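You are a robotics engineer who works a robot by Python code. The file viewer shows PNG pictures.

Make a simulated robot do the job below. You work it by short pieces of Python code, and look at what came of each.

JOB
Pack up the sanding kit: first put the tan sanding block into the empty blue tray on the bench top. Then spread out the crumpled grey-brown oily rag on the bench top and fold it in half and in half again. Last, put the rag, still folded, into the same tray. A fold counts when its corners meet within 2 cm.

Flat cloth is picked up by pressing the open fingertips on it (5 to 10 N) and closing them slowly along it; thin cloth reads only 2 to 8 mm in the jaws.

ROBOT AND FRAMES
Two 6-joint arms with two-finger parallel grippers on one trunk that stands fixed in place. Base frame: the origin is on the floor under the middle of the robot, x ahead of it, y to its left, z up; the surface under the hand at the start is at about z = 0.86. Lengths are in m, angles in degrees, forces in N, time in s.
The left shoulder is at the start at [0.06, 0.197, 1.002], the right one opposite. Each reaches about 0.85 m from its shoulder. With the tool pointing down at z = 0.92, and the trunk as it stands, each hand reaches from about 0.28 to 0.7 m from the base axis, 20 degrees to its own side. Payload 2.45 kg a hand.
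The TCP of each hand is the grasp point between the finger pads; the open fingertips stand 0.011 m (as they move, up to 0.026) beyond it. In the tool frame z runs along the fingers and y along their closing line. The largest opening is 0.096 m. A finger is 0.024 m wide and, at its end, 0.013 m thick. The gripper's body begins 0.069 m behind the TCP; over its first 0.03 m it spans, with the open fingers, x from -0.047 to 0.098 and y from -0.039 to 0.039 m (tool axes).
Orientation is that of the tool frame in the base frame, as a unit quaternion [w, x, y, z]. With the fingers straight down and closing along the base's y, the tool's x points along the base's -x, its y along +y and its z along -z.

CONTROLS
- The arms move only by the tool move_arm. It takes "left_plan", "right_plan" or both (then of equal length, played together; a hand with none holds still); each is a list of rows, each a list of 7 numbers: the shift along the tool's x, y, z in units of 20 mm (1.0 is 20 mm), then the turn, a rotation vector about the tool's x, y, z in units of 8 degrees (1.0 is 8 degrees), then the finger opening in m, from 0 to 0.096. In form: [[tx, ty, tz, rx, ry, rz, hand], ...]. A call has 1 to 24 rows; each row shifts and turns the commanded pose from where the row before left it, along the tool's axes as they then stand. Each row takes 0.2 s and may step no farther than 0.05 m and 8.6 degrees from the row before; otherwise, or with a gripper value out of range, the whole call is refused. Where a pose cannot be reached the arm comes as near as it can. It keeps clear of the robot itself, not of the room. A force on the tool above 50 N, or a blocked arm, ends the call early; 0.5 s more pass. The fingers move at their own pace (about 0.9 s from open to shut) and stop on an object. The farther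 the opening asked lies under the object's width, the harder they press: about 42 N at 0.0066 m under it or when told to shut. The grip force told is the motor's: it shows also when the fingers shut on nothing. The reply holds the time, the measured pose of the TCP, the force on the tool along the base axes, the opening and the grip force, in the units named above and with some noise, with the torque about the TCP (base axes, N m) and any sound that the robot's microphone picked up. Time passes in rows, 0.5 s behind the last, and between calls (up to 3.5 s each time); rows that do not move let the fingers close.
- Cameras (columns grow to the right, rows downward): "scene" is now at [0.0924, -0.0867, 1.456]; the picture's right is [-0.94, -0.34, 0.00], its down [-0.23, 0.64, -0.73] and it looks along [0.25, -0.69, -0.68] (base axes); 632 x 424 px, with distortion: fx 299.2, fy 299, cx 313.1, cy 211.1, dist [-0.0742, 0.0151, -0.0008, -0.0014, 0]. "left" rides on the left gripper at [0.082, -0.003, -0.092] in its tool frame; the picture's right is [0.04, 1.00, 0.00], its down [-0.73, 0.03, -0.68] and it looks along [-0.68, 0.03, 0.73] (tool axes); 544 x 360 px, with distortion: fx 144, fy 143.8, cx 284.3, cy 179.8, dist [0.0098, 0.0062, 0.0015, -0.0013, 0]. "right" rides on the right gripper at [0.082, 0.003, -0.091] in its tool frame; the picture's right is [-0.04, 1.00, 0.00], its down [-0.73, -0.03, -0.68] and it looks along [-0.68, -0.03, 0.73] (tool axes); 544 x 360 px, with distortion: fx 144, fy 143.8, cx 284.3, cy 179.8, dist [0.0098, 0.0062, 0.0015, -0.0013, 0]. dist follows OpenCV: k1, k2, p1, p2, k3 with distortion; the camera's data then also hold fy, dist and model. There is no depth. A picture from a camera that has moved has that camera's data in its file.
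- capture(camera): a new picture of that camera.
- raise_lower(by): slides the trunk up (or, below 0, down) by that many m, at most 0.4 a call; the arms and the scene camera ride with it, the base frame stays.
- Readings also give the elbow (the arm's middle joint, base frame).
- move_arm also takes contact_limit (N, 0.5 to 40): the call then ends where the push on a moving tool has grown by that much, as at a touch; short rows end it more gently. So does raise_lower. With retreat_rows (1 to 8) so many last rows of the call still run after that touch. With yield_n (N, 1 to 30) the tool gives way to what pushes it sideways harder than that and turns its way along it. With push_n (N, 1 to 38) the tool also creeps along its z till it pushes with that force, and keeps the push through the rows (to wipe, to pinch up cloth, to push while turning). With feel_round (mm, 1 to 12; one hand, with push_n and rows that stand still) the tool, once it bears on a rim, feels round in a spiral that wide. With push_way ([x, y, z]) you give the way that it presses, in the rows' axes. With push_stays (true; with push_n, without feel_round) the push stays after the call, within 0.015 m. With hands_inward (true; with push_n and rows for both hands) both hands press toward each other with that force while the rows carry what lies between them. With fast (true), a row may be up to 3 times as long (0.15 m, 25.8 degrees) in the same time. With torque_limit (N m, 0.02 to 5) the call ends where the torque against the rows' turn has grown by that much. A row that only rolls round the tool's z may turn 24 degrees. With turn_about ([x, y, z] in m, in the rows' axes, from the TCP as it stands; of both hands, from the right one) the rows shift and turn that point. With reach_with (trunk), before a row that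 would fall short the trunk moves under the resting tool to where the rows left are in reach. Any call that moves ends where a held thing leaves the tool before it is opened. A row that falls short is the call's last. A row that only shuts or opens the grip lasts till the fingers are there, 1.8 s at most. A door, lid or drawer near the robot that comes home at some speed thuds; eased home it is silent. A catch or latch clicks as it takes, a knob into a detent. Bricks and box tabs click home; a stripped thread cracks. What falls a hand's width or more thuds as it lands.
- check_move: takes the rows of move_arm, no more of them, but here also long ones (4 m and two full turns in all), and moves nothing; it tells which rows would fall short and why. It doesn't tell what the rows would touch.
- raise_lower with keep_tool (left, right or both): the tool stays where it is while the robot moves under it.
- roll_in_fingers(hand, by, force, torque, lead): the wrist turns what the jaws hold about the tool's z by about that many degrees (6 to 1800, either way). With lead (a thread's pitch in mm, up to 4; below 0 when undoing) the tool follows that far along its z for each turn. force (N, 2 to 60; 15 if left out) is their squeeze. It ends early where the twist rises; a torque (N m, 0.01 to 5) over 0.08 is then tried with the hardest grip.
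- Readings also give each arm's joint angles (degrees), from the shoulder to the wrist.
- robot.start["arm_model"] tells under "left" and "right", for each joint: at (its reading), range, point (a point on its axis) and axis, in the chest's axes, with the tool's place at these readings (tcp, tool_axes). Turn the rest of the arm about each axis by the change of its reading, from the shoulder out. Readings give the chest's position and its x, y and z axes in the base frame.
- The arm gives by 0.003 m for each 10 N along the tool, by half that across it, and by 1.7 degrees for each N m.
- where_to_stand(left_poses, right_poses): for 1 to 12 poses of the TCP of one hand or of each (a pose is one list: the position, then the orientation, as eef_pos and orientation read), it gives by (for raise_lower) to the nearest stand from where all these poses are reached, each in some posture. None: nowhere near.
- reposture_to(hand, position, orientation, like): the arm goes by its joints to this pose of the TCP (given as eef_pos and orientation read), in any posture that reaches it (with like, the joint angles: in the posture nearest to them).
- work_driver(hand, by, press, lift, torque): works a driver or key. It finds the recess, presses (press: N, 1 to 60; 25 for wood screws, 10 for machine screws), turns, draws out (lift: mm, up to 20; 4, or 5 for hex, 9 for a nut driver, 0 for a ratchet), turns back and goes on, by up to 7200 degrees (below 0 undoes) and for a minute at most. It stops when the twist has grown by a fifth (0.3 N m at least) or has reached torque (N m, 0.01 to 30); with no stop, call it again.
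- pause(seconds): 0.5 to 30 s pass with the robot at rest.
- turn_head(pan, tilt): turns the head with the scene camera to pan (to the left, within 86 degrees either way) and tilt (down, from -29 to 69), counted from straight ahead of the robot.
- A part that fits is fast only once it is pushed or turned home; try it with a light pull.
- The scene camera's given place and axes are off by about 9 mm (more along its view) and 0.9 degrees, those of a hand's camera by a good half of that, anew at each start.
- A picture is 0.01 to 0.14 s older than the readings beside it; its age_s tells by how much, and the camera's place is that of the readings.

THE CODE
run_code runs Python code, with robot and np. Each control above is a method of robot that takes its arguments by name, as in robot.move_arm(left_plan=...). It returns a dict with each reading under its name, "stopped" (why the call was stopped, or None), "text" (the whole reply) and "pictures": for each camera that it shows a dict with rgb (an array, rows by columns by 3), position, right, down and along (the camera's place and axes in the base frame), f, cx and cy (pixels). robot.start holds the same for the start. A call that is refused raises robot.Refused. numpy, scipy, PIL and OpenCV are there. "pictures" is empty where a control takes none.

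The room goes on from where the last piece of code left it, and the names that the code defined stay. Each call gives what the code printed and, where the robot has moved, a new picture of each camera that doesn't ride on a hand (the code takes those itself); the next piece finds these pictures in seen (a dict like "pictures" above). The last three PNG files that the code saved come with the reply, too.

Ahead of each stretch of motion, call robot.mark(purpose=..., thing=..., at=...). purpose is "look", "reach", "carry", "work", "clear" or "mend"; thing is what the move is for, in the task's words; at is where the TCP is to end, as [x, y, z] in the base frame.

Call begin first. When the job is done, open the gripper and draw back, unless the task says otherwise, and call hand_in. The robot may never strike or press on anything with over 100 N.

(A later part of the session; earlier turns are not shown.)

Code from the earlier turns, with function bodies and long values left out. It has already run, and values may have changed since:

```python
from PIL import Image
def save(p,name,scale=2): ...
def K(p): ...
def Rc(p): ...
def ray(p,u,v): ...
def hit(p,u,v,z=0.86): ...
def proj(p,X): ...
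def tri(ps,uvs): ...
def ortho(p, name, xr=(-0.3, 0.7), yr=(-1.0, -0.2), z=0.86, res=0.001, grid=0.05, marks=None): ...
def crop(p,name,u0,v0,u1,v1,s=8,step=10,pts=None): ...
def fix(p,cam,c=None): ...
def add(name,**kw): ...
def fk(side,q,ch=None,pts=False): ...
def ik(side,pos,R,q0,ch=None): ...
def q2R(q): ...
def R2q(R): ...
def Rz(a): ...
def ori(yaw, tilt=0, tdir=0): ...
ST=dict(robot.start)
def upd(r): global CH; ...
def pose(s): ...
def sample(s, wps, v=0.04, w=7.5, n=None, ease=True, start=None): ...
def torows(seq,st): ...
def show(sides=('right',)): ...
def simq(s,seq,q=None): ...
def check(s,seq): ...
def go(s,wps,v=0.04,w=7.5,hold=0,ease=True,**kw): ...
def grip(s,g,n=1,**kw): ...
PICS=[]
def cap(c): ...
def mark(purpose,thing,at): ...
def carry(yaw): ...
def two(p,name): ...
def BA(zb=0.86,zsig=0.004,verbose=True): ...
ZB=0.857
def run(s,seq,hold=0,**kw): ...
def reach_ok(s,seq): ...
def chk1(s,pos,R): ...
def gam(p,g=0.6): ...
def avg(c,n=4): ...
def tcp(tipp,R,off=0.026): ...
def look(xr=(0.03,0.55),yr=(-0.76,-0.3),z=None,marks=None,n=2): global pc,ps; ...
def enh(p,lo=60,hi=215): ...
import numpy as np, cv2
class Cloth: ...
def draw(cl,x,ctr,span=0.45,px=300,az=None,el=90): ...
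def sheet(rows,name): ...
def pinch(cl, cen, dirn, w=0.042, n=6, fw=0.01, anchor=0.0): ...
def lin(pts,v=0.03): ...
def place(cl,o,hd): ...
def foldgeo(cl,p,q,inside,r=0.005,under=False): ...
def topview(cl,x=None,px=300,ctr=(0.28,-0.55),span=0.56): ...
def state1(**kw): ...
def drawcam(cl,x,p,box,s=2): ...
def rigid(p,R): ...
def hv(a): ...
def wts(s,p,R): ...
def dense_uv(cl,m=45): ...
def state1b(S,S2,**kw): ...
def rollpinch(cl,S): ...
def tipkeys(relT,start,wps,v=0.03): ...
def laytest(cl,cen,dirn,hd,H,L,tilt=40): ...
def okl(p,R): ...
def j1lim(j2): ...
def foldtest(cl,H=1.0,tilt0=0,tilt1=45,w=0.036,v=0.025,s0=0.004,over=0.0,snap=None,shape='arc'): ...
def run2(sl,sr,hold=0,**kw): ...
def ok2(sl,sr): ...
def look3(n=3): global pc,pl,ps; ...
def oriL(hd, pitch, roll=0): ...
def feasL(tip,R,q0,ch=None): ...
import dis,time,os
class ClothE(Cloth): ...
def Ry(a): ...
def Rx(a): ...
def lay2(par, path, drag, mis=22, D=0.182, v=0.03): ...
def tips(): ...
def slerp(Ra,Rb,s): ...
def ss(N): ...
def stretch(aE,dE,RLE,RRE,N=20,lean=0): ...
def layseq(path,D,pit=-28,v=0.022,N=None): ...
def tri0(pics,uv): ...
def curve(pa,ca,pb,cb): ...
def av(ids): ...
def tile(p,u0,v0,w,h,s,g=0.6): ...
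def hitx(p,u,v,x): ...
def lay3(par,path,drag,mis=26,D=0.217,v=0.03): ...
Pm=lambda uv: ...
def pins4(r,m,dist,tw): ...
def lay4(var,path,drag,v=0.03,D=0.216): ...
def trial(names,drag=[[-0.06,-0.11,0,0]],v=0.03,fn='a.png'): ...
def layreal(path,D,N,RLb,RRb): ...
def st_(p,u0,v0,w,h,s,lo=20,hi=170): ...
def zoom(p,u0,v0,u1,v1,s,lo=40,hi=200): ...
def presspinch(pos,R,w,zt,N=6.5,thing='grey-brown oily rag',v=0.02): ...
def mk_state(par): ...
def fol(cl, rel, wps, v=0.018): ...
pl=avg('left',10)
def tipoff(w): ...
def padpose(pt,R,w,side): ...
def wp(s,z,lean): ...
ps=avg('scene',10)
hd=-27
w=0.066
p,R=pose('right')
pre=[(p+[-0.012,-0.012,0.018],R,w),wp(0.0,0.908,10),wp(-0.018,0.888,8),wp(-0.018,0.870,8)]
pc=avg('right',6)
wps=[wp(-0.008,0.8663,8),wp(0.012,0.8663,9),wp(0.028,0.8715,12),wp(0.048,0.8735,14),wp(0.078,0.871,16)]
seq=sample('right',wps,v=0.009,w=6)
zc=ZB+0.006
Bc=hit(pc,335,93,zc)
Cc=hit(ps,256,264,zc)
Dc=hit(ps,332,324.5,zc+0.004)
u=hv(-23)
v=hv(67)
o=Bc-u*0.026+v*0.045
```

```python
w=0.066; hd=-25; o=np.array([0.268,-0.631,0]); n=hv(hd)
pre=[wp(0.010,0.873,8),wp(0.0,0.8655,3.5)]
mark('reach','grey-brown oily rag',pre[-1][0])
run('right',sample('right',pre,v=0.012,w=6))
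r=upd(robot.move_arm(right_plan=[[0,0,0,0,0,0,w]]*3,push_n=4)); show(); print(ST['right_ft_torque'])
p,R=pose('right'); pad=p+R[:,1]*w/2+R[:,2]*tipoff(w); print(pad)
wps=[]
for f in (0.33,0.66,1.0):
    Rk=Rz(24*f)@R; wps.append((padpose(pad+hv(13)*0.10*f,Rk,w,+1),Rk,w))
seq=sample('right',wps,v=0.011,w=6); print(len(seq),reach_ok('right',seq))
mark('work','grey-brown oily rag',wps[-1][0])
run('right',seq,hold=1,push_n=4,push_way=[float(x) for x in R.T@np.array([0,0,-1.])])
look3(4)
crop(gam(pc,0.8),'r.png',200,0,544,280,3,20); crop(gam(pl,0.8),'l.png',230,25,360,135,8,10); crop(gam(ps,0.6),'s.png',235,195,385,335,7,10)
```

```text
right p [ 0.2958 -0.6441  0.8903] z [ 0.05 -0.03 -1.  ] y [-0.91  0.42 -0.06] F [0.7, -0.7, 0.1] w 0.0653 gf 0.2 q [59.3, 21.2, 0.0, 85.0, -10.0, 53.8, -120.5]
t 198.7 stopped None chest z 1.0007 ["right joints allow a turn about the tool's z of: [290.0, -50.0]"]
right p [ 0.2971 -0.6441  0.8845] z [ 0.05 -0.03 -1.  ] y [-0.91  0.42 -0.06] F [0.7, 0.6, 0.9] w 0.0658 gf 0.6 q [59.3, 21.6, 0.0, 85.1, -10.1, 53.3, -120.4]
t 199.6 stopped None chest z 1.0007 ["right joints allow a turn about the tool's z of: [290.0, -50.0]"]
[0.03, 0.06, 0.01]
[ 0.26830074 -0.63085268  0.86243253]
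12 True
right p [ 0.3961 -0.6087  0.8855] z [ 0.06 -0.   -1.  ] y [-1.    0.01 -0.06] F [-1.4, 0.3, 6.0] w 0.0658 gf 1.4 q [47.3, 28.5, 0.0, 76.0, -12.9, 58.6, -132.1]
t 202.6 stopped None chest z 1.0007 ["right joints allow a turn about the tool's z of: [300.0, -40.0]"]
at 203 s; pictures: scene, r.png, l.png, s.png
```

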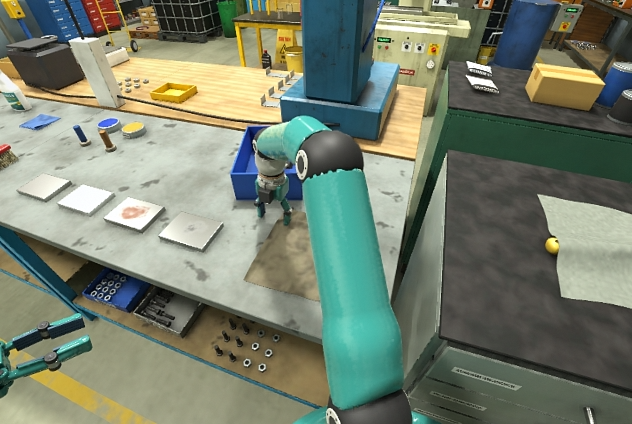

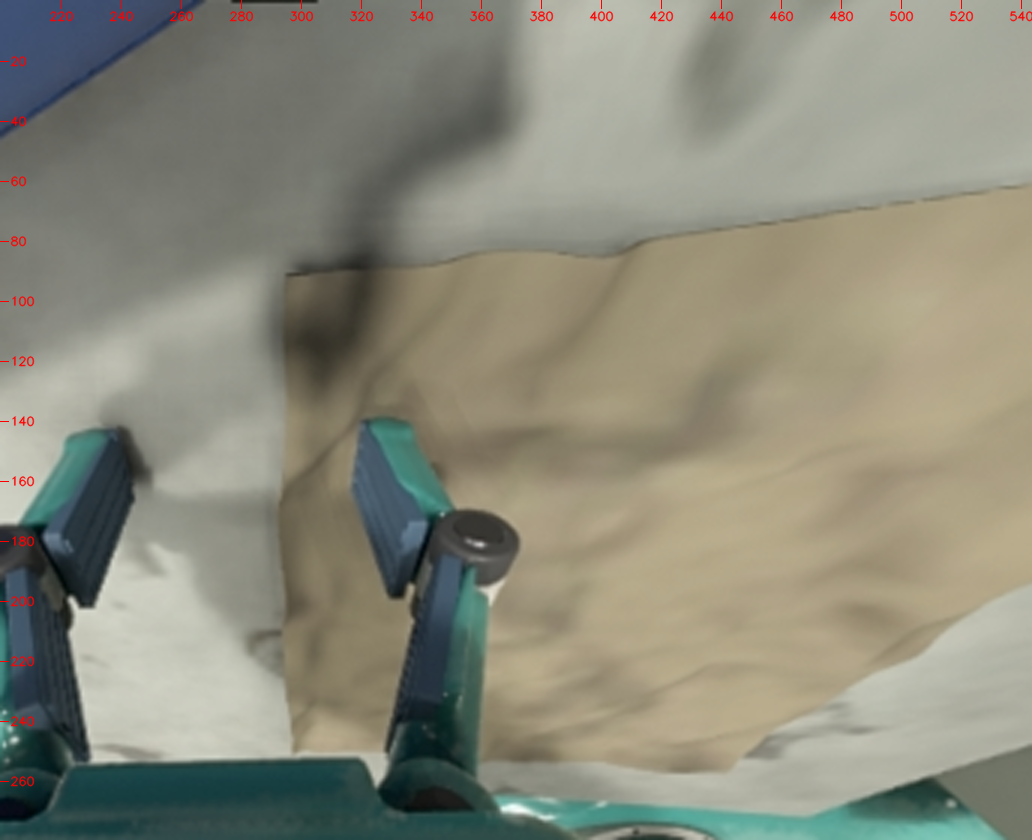

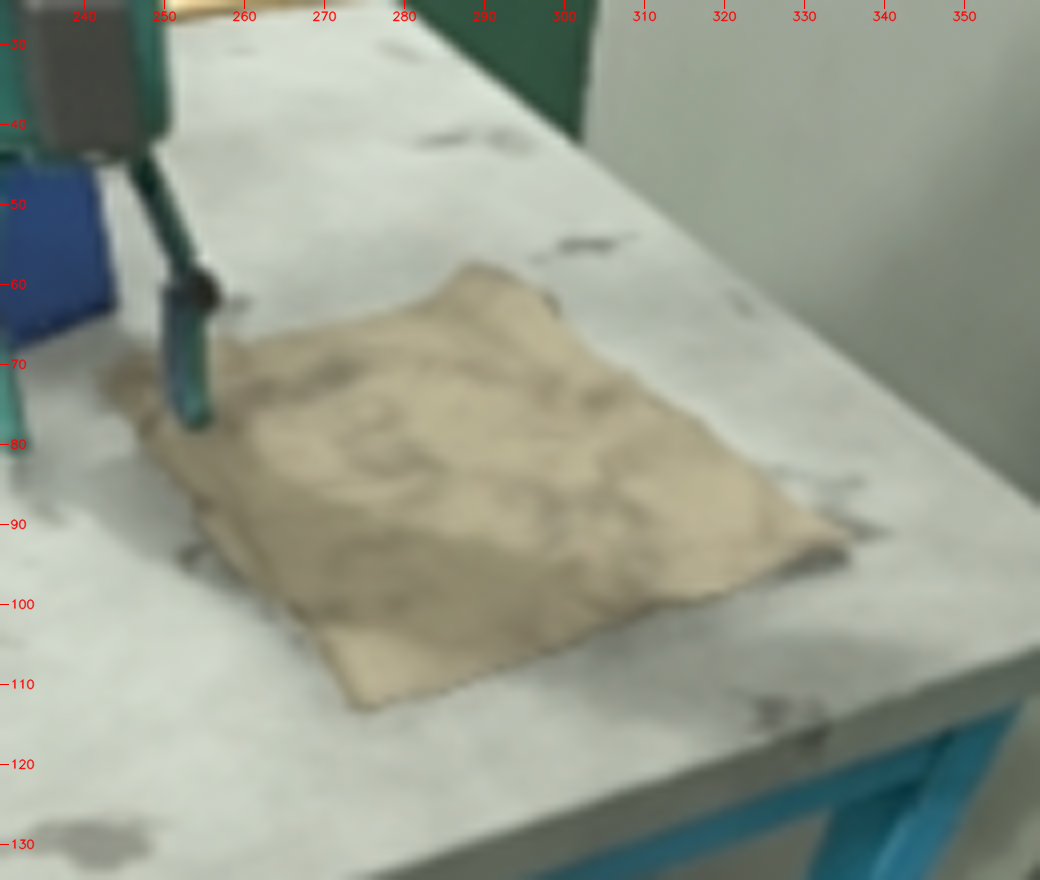

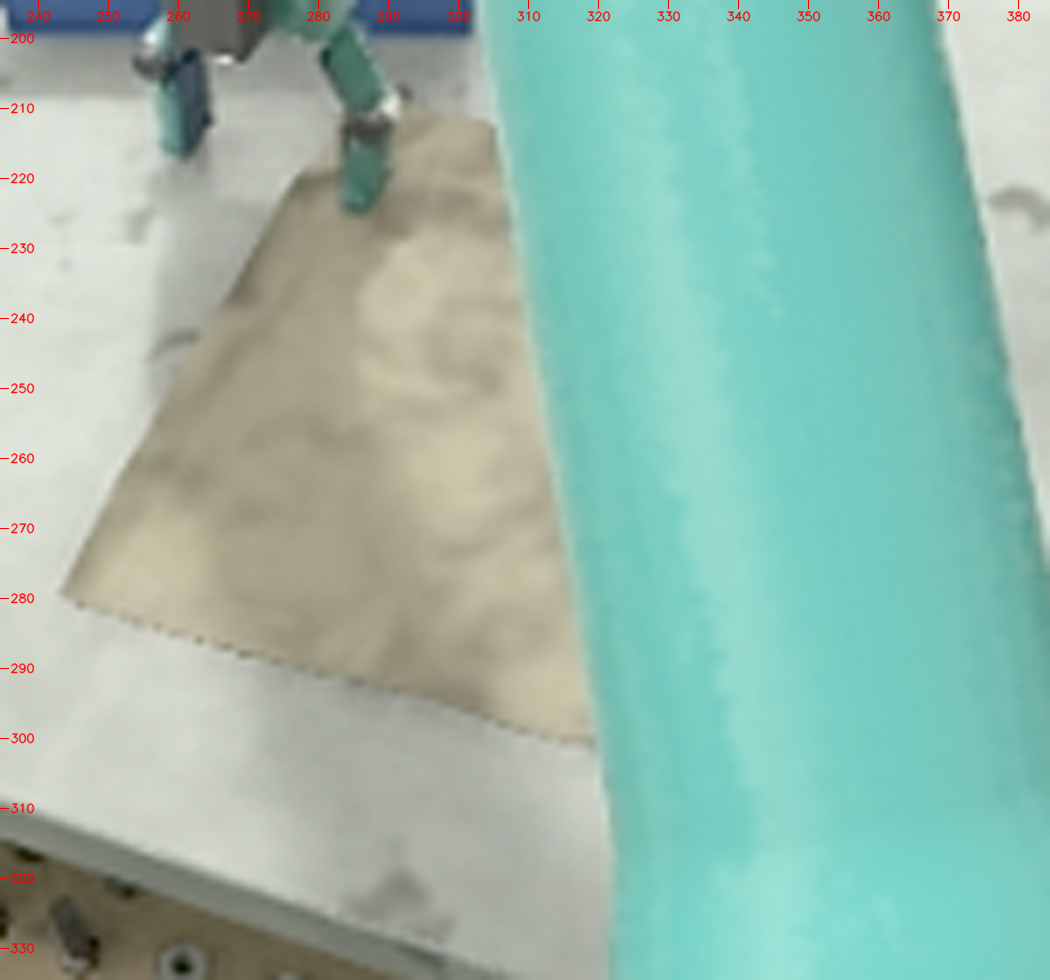

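```python
p,R=pose('right')
tg=np.array([0.180,-0.545,0.985]); Rn=ori(90)
mark('reach','grey-brown oily rag',tg)
seq=sample('right',[(p+[-0.004,0.002,0.035],R,0.066),(np.array([0.30,-0.575,0.975]),Rn,0.05),(tg,Rn,0.034)],v=0.035,w=6)
print(len(seq),reach_ok('right',seq))
run('right',seq,hold=2)
look3(8)
ims=[]
for p_,n_ in ((pc,'a.png'),(ps,'b.png')):
    ortho(gam(p_,0.8),n_,(0.10,0.44),(-0.70,-0.36),ZB+0.006,0.00045); ims.append(np.array(Image.open(n_).convert('RGB')))
sheet([ims],'o_right.png')
for n_ in ('a.png','b.png'): os.remove(n_)
save(gam(pc,0.9),'r.png'); crop(gam(pl,0.8),'l.png',230,35,350,125,8,10)
```

```text
10 True
right p [ 0.1798 -0.546   0.9807] z [ 0.  0. -1.] y [-1.  0.  0.] F [-0.3, 1.2, 0.5] w 0.0337 gf 0.1 q [65.3, -6.2, 0.0, 108.7, -9.4, 59.7, -151.8]
t 205.2 stopped None chest z 1.0007 ["right joints allow a turn about the tool's z of: [320.0, -20.0]"]
at 205 s; pictures: scene, o_right.png, r.png, l.png
```

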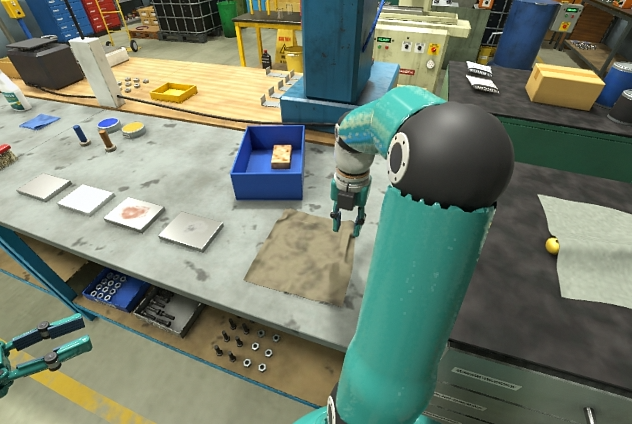

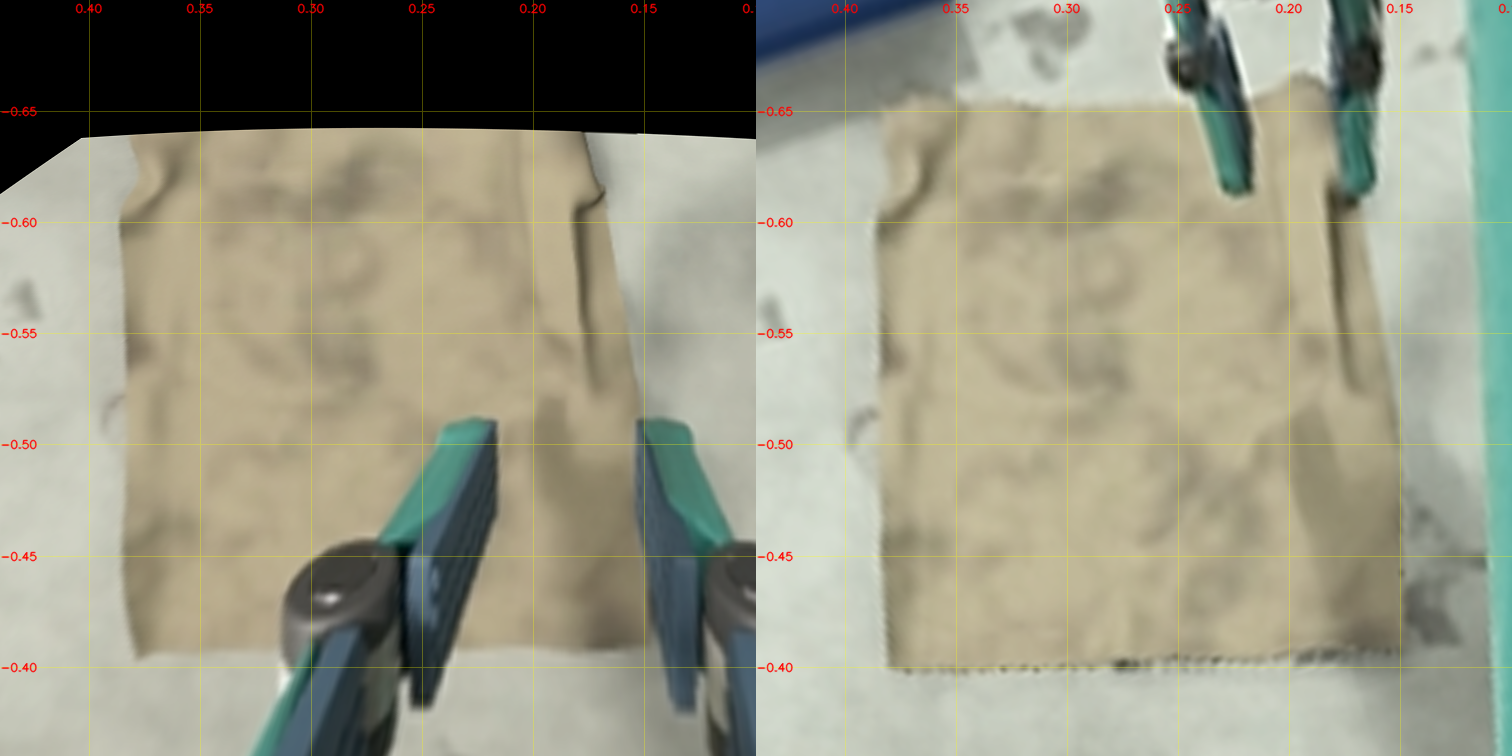

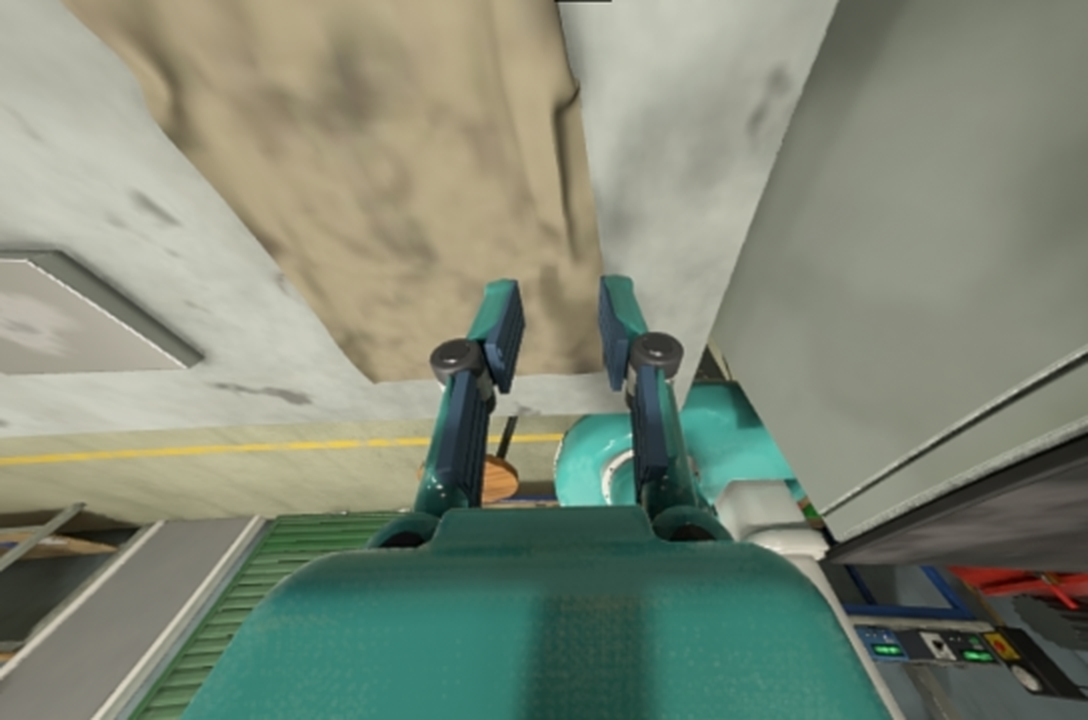

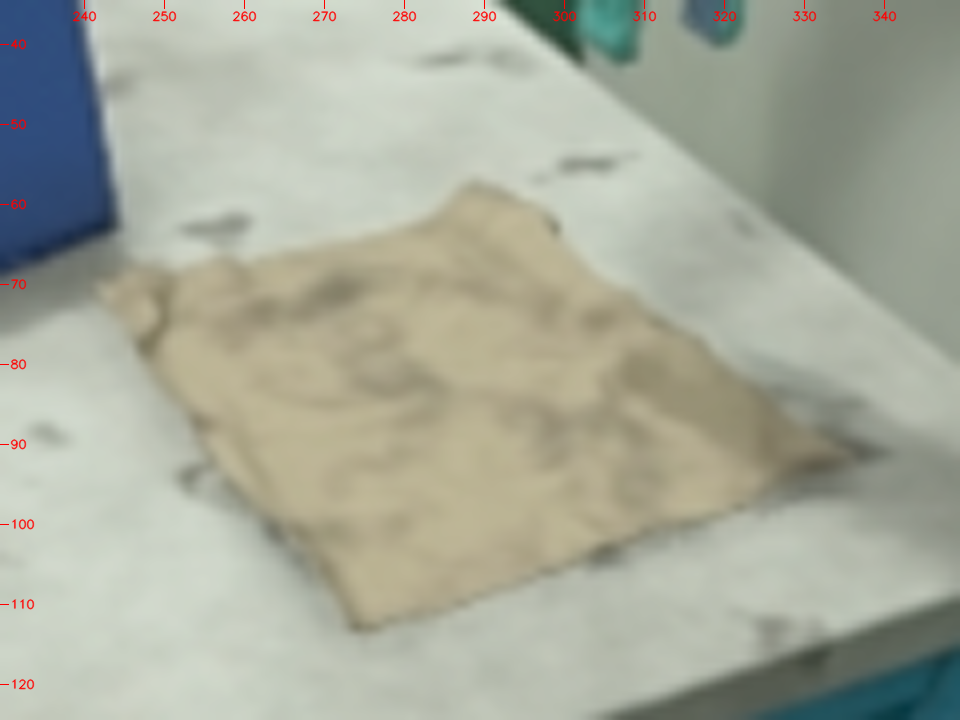

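```python
w=0.064; hd=5; n=hv(hd); o=np.array([0.1765,-0.584,0])
pre=[wp(0.0,0.882,7)]
mark('reach','grey-brown oily rag',pre[-1][0])
seq=sample('right',pre,v=0.025,w=6); print(len(seq),reach_ok('right',seq))
run('right',seq,hold=1)
pc=avg('right',8); crop(gam(pc,0.8),'r.png',220,20,400,220,5,10)
ortho(gam(pc,0.85),'o_right.png',(0.10,0.28),(-0.68,-0.50),ZB+0.007,0.0002,0.01)
```

```text
5 True
right p [ 0.206  -0.5804  0.9064] z [ 0.12  0.01 -0.99] y [-0.99 -0.09 -0.12] F [0.2, 0.0, -0.6] w 0.0639 gf 0.1 q [69.8, 4.9, 0.0, 108.2, 0.0, 46.1, -166.3]
t 206.7 stopped None chest z 1.0007 ["right joints allow a turn about the tool's z of: [340.0, 0.0]"]
at 207 s; pictures: scene, r.png, o_right.png
```

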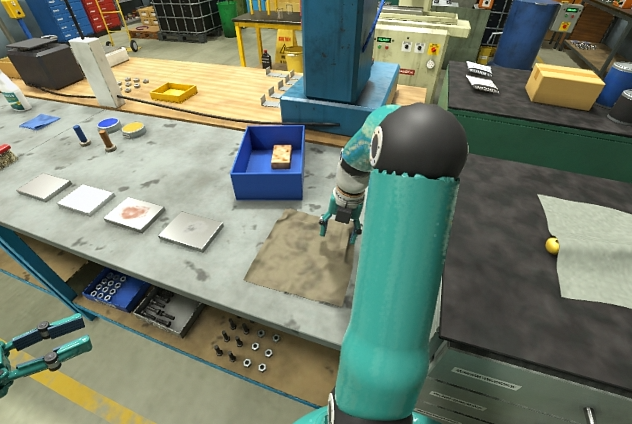

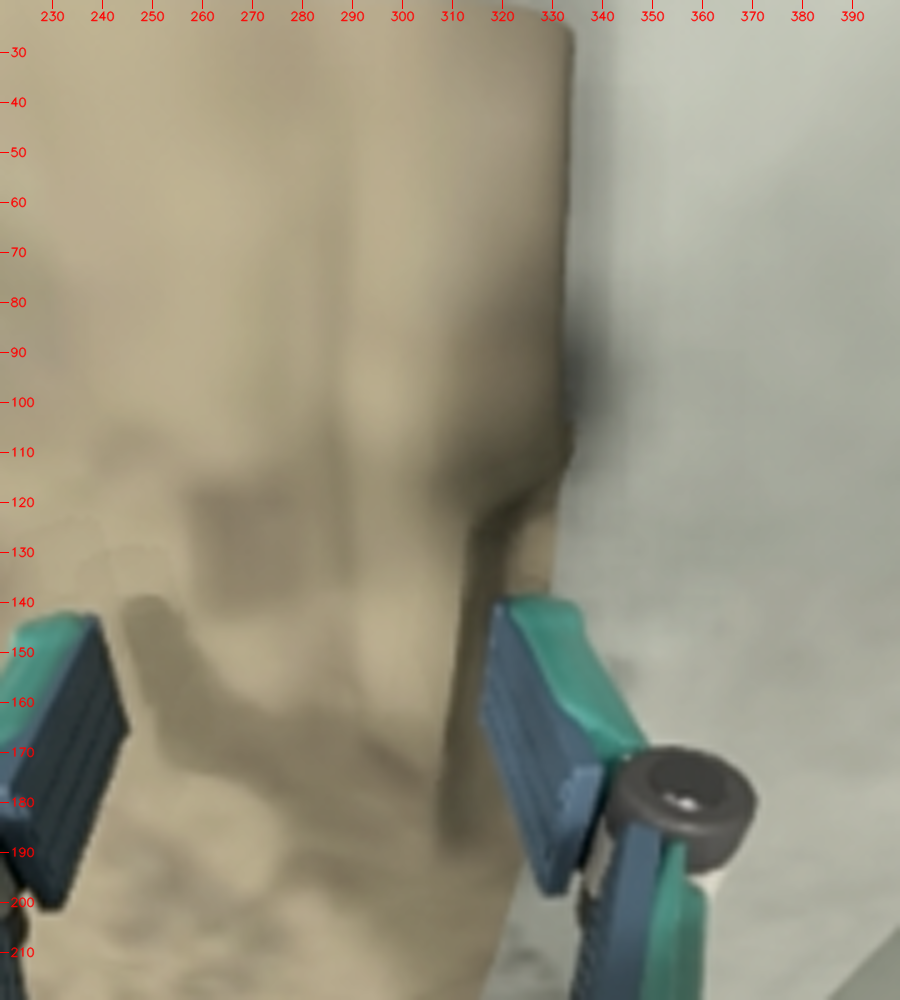

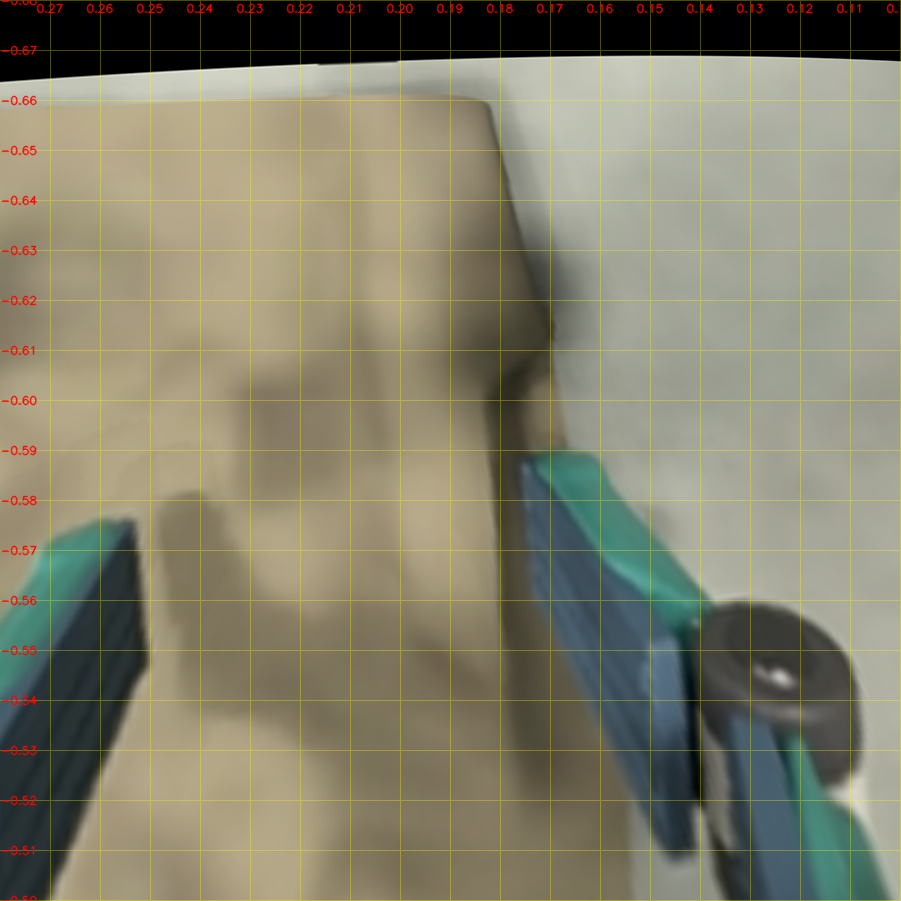

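```python
hd=4; n=hv(hd); o=np.array([0.1795,-0.5875,0])
pre=[wp(0.0,0.8640,5)]
mark('reach','grey-brown oily rag',pre[-1][0])
run('right',sample('right',pre,v=0.008,w=6))
r=upd(robot.move_arm(right_plan=[[0,0,0,0,0,0,w]]*4,push_n=4)); show(); print(ST['right_ft_torque'])
p,R=pose('right'); c=p+R[:,1]*(w/2+0.006)+R[:,2]*tipoff(w); print(c)
wps=[]
for f in (0.5,1.0):
    Rk=Rz(-20*f)@R; wps.append((c+hv(186)*0.022*f-Rk[:,1]*(w/2+0.006)-Rk[:,2]*tipoff(w),Rk,w))
seq=sample('right',wps,v=0.005,w=4); print(len(seq),reach_ok('right',seq))
mark('work','grey-brown oily rag',wps[-1][0])
run('right',seq,hold=1,push_n=4,push_way=[float(x) for x in R.T@np.array([0,0,-1.])])
look3(4)
crop(gam(pc,0.8),'r.png',180,0,440,240,4,20); crop(gam(pl,0.8),'l.png',230,35,350,125,8,10); crop(gam(ps,0.6),'s.png',235,195,385,335,7,10)
```

```text
right p [ 0.2101 -0.5859  0.8886] z [ 0.08  0.01 -1.  ] y [-0.99 -0.07 -0.09] F [0.2, -0.2, -0.3] w 0.0639 gf 0.1 q [68.5, 8.0, 0.0, 107.5, -3.4, 44.5, -161.7]
t 208.1 stopped None chest z 1.0007 ["right joints allow a turn about the tool's z of: [330.0, -10.0]"]
right p [ 0.2102 -0.5857  0.8866] z [ 0.08  0.   -1.  ] y [-0.99 -0.07 -0.08] F [-0.4, -0.3, 3.5] w 0.0639 gf 0.9 q [68.2, 8.1, 0.0, 107.8, -3.9, 44.0, -160.7]
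t 209.1 stopped None chest z 1.0007 ["right joints allow a turn about the tool's z of: [330.0, -10.0]"]
[-0.02, 0.14, 0.04]
[ 0.1740913  -0.58821928  0.86309873]
8 True
right p [ 0.1873 -0.6     0.8824] z [ 0.08 -0.02 -1.  ] y [-0.96  0.27 -0.08] F [0.6, 0.8, 3.3] w 0.0644 gf 0.2 q [72.1, 8.2, 0.0, 107.5, -3.2, 42.6, -145.0]
t 211.1 stopped None chest z 1.0007 ["right joints allow a turn about the tool's z of: [310.0, -20.0]"]
at 211 s; pictures: scene, r.png, l.png, s.png
```

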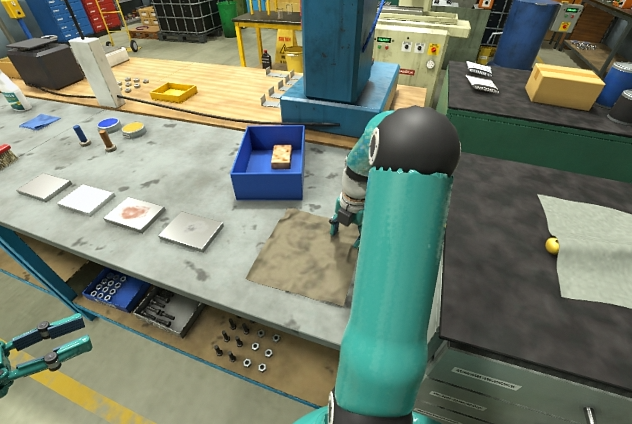

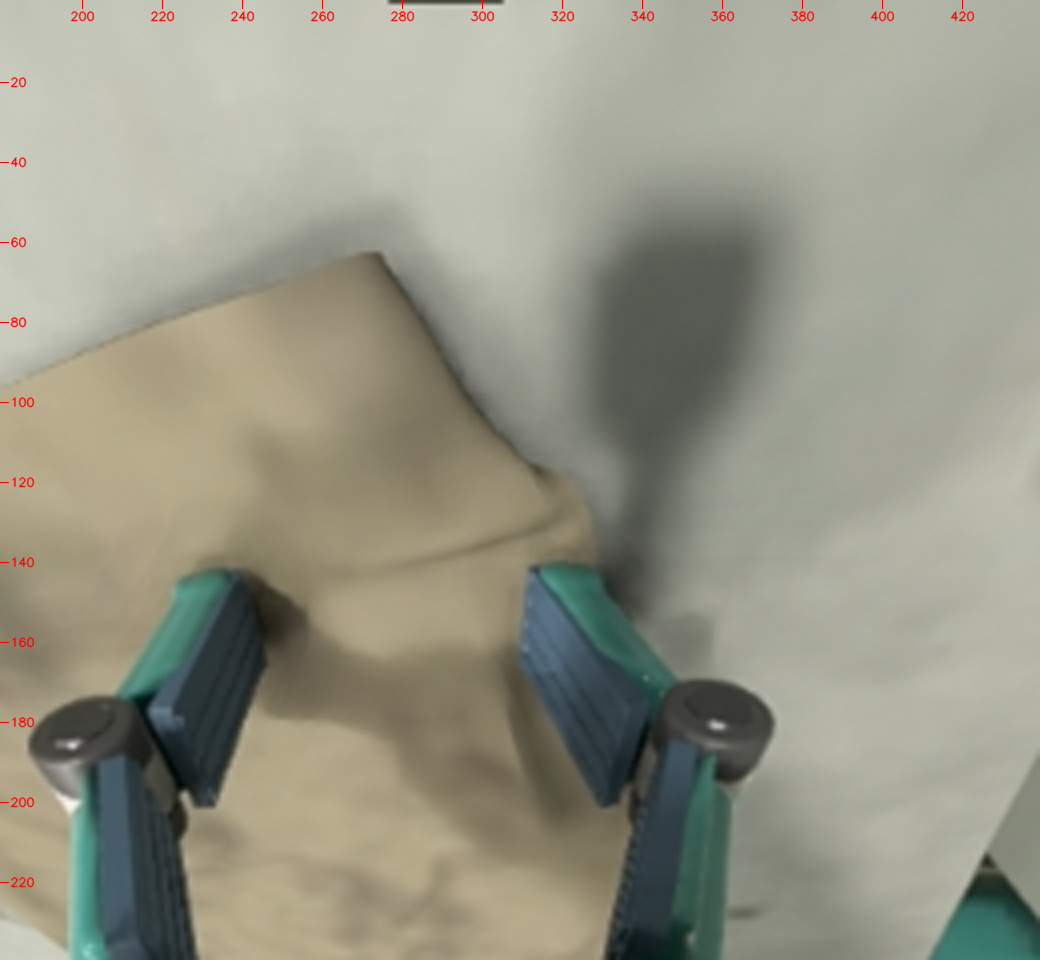

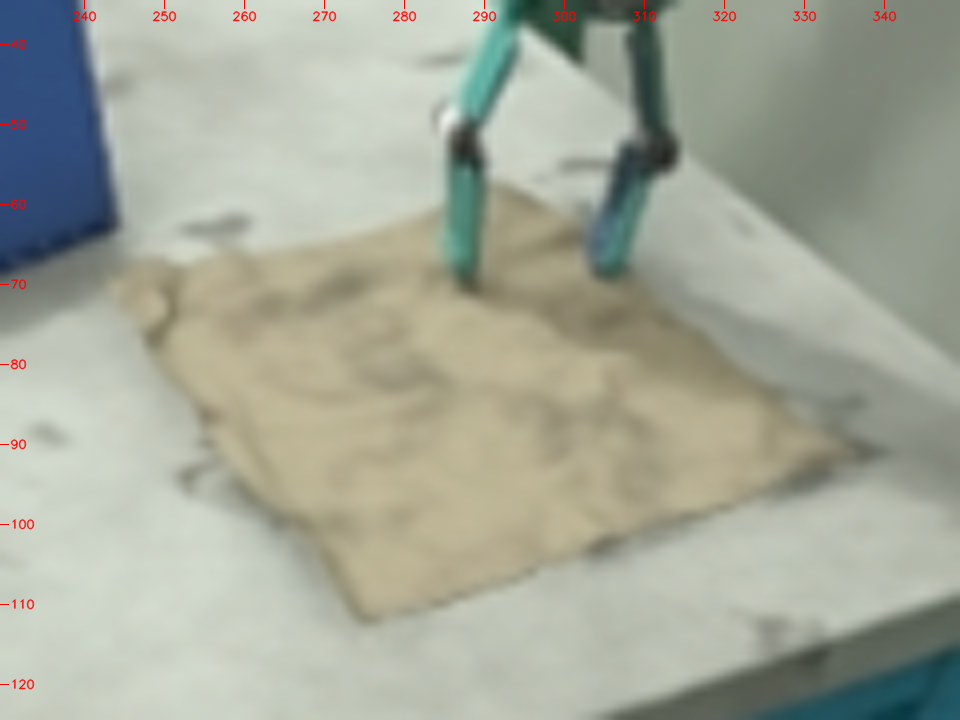

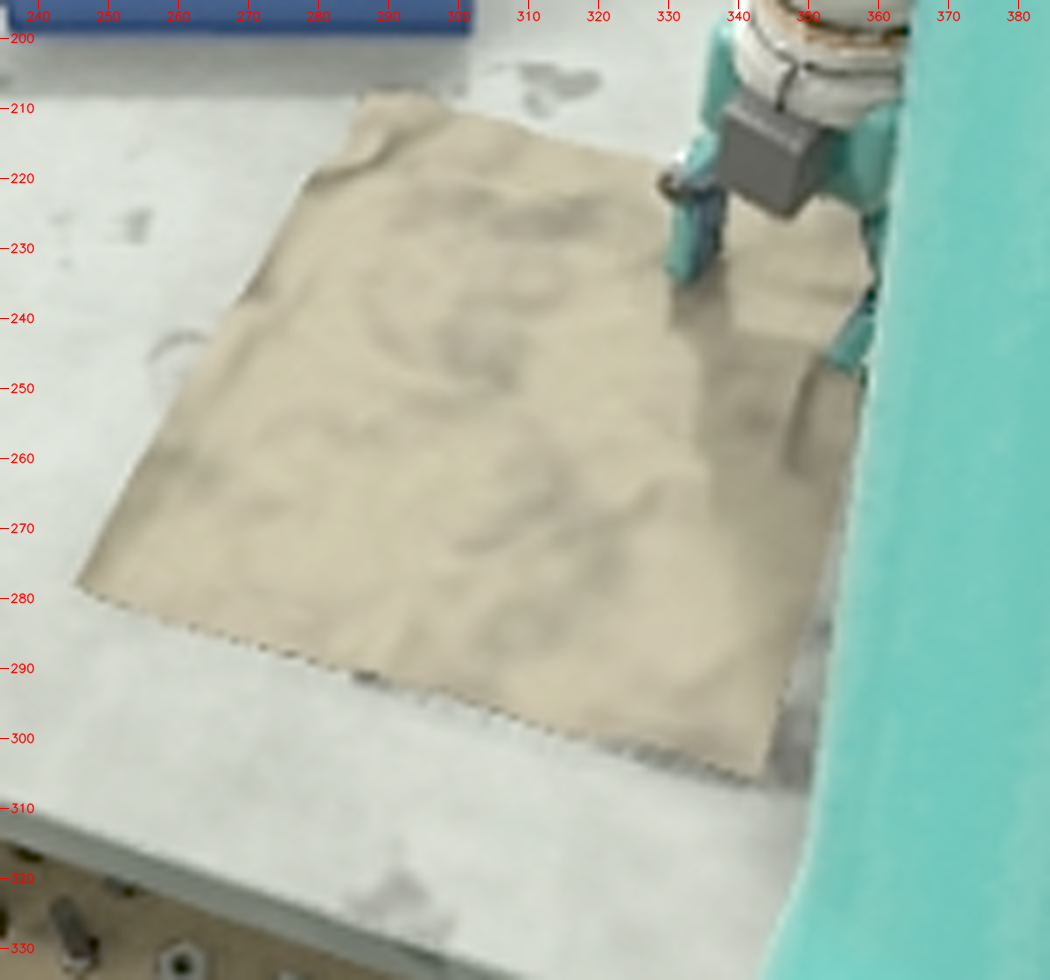

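```python
print('cabinet',[np.round(hit(ps,u,v,1.01),3) for u,v in ((448,151),(444,245),(440,338))])
print('chamfer',hit(pc,274,62,0.872),hit(pc,315,117,0.866),hit(pc,328,135,0.864))
print(tri0([pc,pl],[(274,62),(291.5,57.5)]))
p_=av([i for i,(c,q) in enumerate(PICS) if c=='right' and abs(q['position'][2]-1.07)<0.01][-3:])
print('bench end',[np.round(hit(p_,u,v,ZB+0.003),4) for u,v in ((418,2),(385,85),(355,165))], 'cab foot/side',p_['position'])
print(pose('right')[0])
```

```text
cabinet [array([-0.019, -0.866,  1.01 ]), array([-0.017, -0.515,  1.01 ]), array([-0.019, -0.325,  1.01 ])]
chamfer [ 0.17150736 -0.65794443  0.872     ] [ 0.15613269 -0.62280463  0.866     ] [ 0.14919643 -0.60650899  0.864     ]
(array([ 0.17465132, -0.66008991,  0.87306311]), np.float64(0.003894725454148348))
bench end [array([ 0.053 , -0.6336,  0.86  ]), array([ 0.0533, -0.5732,  0.86  ]), array([ 0.0534, -0.4533,  0.86  ])] cab foot/side [ 0.17558574 -0.61242154  1.06471158]
[ 0.1873 -0.6     0.8824]
at 211 s; pictures: none, as the robot has not moved
```

```python
p,R=pose('right'); w=0.004; Rn=ori(80)
tg=np.array([0.240,-0.551,0.8905])
mark('reach','grey-brown oily rag',tg)
seq=sample('right',[(p+[0.002,0.003,0.022],R,0.05),(np.array([0.232,-0.558,0.908]),Rn,w),(tg,Rn,w)],v=0.016,w=6); print(len(seq),reach_ok('right',seq))
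run('right',seq)
r=upd(robot.move_arm(right_plan=[[0,0,0,0,0,0,w]]*3,push_n=4.5)); show()
pA,RA=pose('right')
seq=sample('right',[(pA+[-0.128,0,0],Rz(-12)@RA,w)],v=0.013,w=4); print(len(seq),reach_ok('right',seq),np.round(simq('right',seq[-1:])))
mark('work','grey-brown oily rag',seq[-1][0])
run('right',seq,hold=1,push_n=4.5)
look3(4)
crop(gam(pc,0.8),'r.png',120,0,544,260,3,20); crop(gam(pl,0.8),'l.png',260,25,380,115,8,10); crop(gam(ps,0.6),'s.png',270,195,420,335,7,10)
```

```text
8 True
right p [ 0.2395 -0.5504  0.8911] z [ 0.    0.01 -1.  ] y [-0.98  0.18 -0.  ] F [-0.4, 0.0, 0.3] w 0.003 gf 0.0 q [58.8, 7.0, 0.0, 110.8, -13.9, 45.9, -130.5]
t 213.2 stopped None chest z 1.0007 ["right joints allow a turn about the tool's z of: [300.0, -40.0]"]
right p [ 0.2402 -0.5511  0.8867] z [ 0.01  0.   -1.  ] y [-0.98  0.18 -0.01] F [0.2, -1.1, 3.1] w 0.003 gf 0.1 q [59.0, 7.4, 0.0, 111.0, -13.9, 45.1, -130.5]
t 214.0 stopped None chest z 1.0007 ["right joints allow a turn about the tool's z of: [300.0, -40.0]"]
12 True [[  80.    0.    0.  120.   -5.   40. -145.    0.]]
right p [ 0.1118 -0.5509  0.8868] z [ 0. -0. -1.] y [-0.93  0.38 -0.  ] F [0.8, -0.7, 3.7] w 0.003 gf 0.0 q [80.4, 0.0, 0.0, 120.1, -4.5, 40.1, -145.2]
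t 217.0 stopped None chest z 1.0007 ["right joints allow a turn about the tool's z of: [310.0, -20.0]"]
at 217 s; pictures: scene, r.png, l.png, s.png
```

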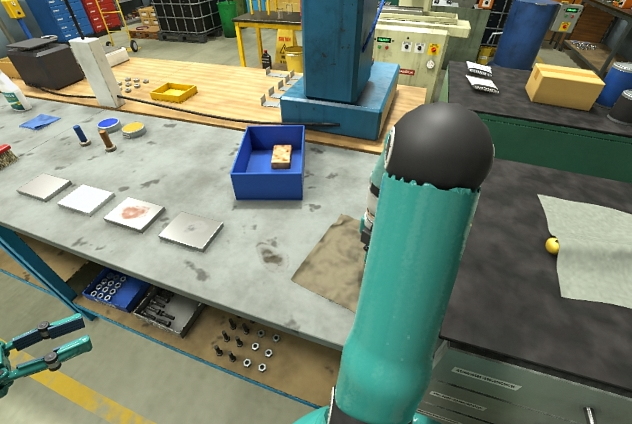

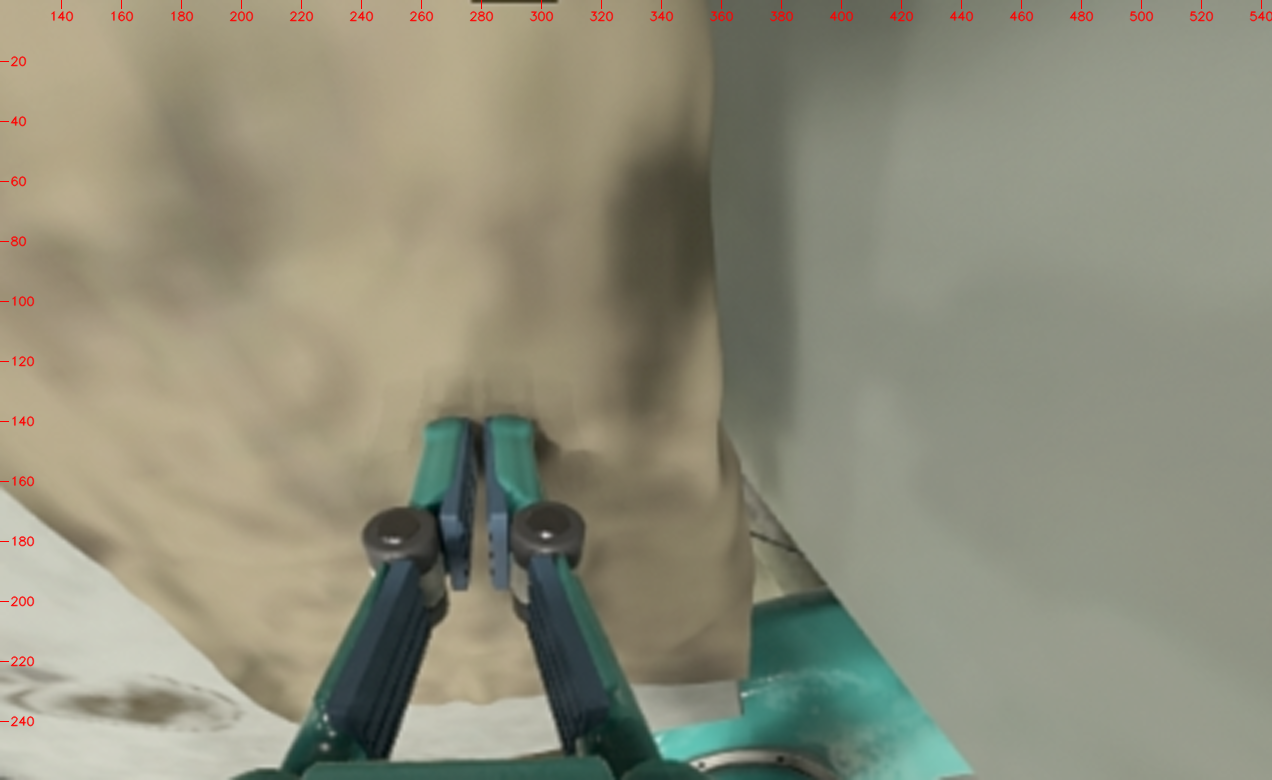

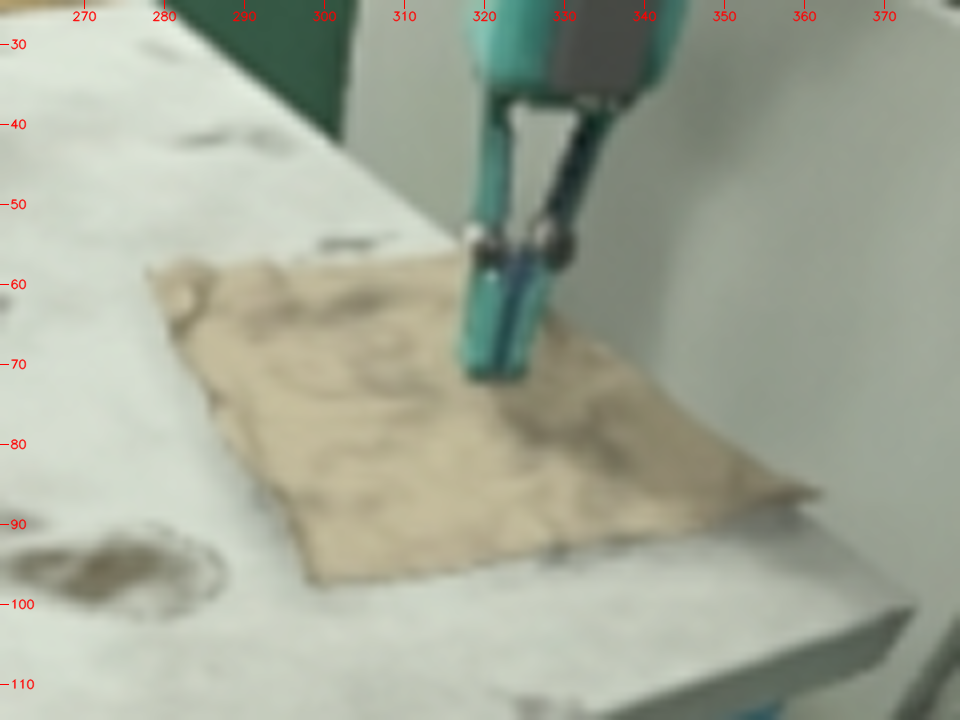

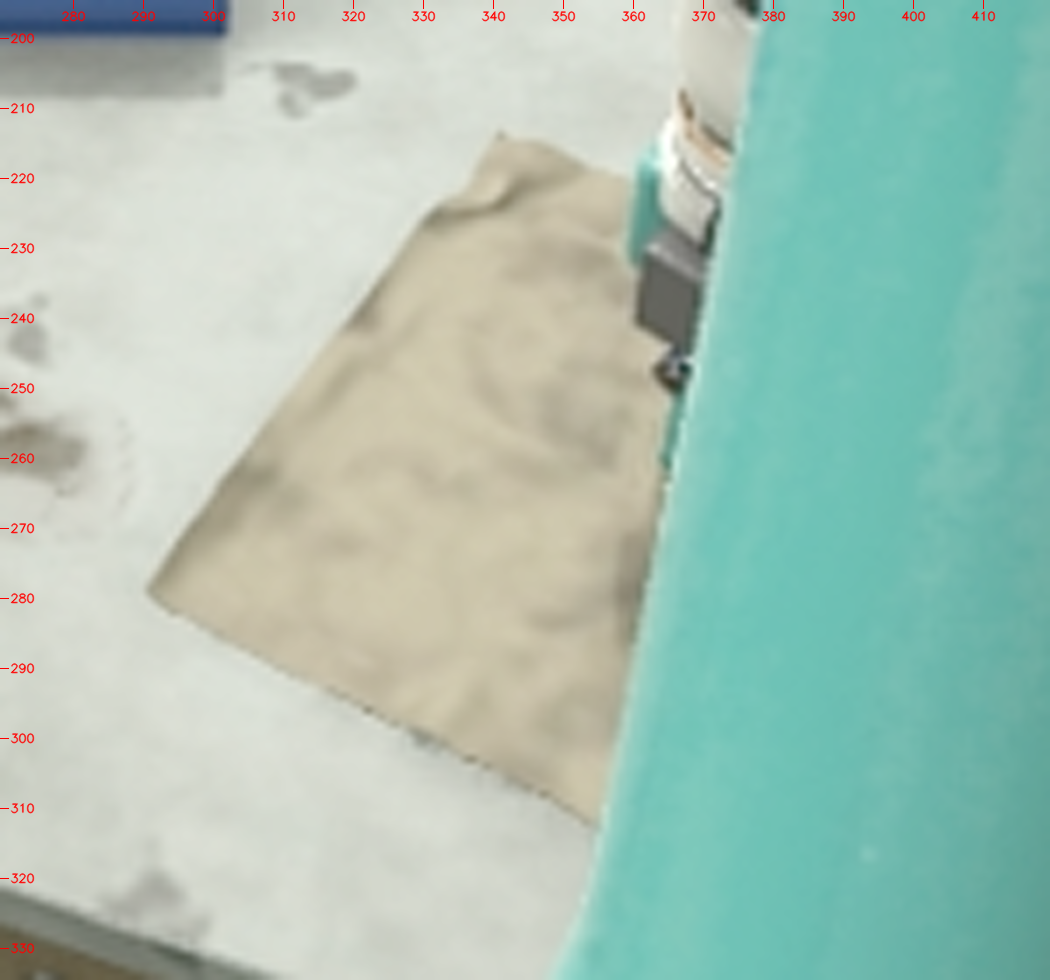

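```python
p,R=pose('right')
seq=sample('right',[(np.array([0.240,-0.551,p[2]]),ori(80),w)],v=0.013,w=4); print(len(seq),reach_ok('right',seq))
mark('work','grey-brown oily rag',seq[-1][0])
run('right',seq,hold=1,push_n=4.5)
p,R=pose('right'); tg=np.array([0.172,-0.54,0.965])
mark('reach','grey-brown oily rag',tg)
seq=sample('right',[(p+[-0.003,0,0.03],R,0.012),(tg,ori(90),0.034)],v=0.025,w=6); print(len(seq),reach_ok('right',seq))
run('right',seq,hold=2)
look3(8)
ims=[]
for p_,n_ in ((pc,'a.png'),(ps,'b.png')):
    ortho(gam(p_,0.8),n_,(0.10,0.44),(-0.70,-0.36),ZB+0.006,0.00045); ims.append(np.array(Image.open(n_).convert('RGB')))
sheet([ims],'o_right.png')
for n_ in ('a.png','b.png'): os.remove(n_)
crop(gam(ps,0.6),'s.png',235,195,385,335,7,10); crop(gam(pl,0.8),'l.png',230,35,350,125,8,10)
```

```text
12 True
right p [ 0.2393 -0.552   0.8869] z [-0.    0.01 -1.  ] y [-0.98  0.18  0.  ] F [-0.7, 0.1, 3.7] w 0.003 gf 0.1 q [58.9, 7.6, 0.0, 110.7, -14.3, 45.6, -130.1]
t 220.1 stopped None chest z 1.0007 ["right joints allow a turn about the tool's z of: [300.0, -40.0]"]
6 True
right p [ 0.1721 -0.5395  0.9639] z [ 0.01 -0.   -1.  ] y [-1.   -0.   -0.01] F [-0.6, -1.2, -0.4] w 0.034 gf 0.1 q [66.7, -6.6, 0.0, 112.9, -9.2, 55.4, -152.8]
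t 222.3 stopped None chest z 1.0007 ["right joints allow a turn about the tool's z of: [320.0, -20.0]"]
at 222 s; pictures: scene, o_right.png, s.png, l.png
```

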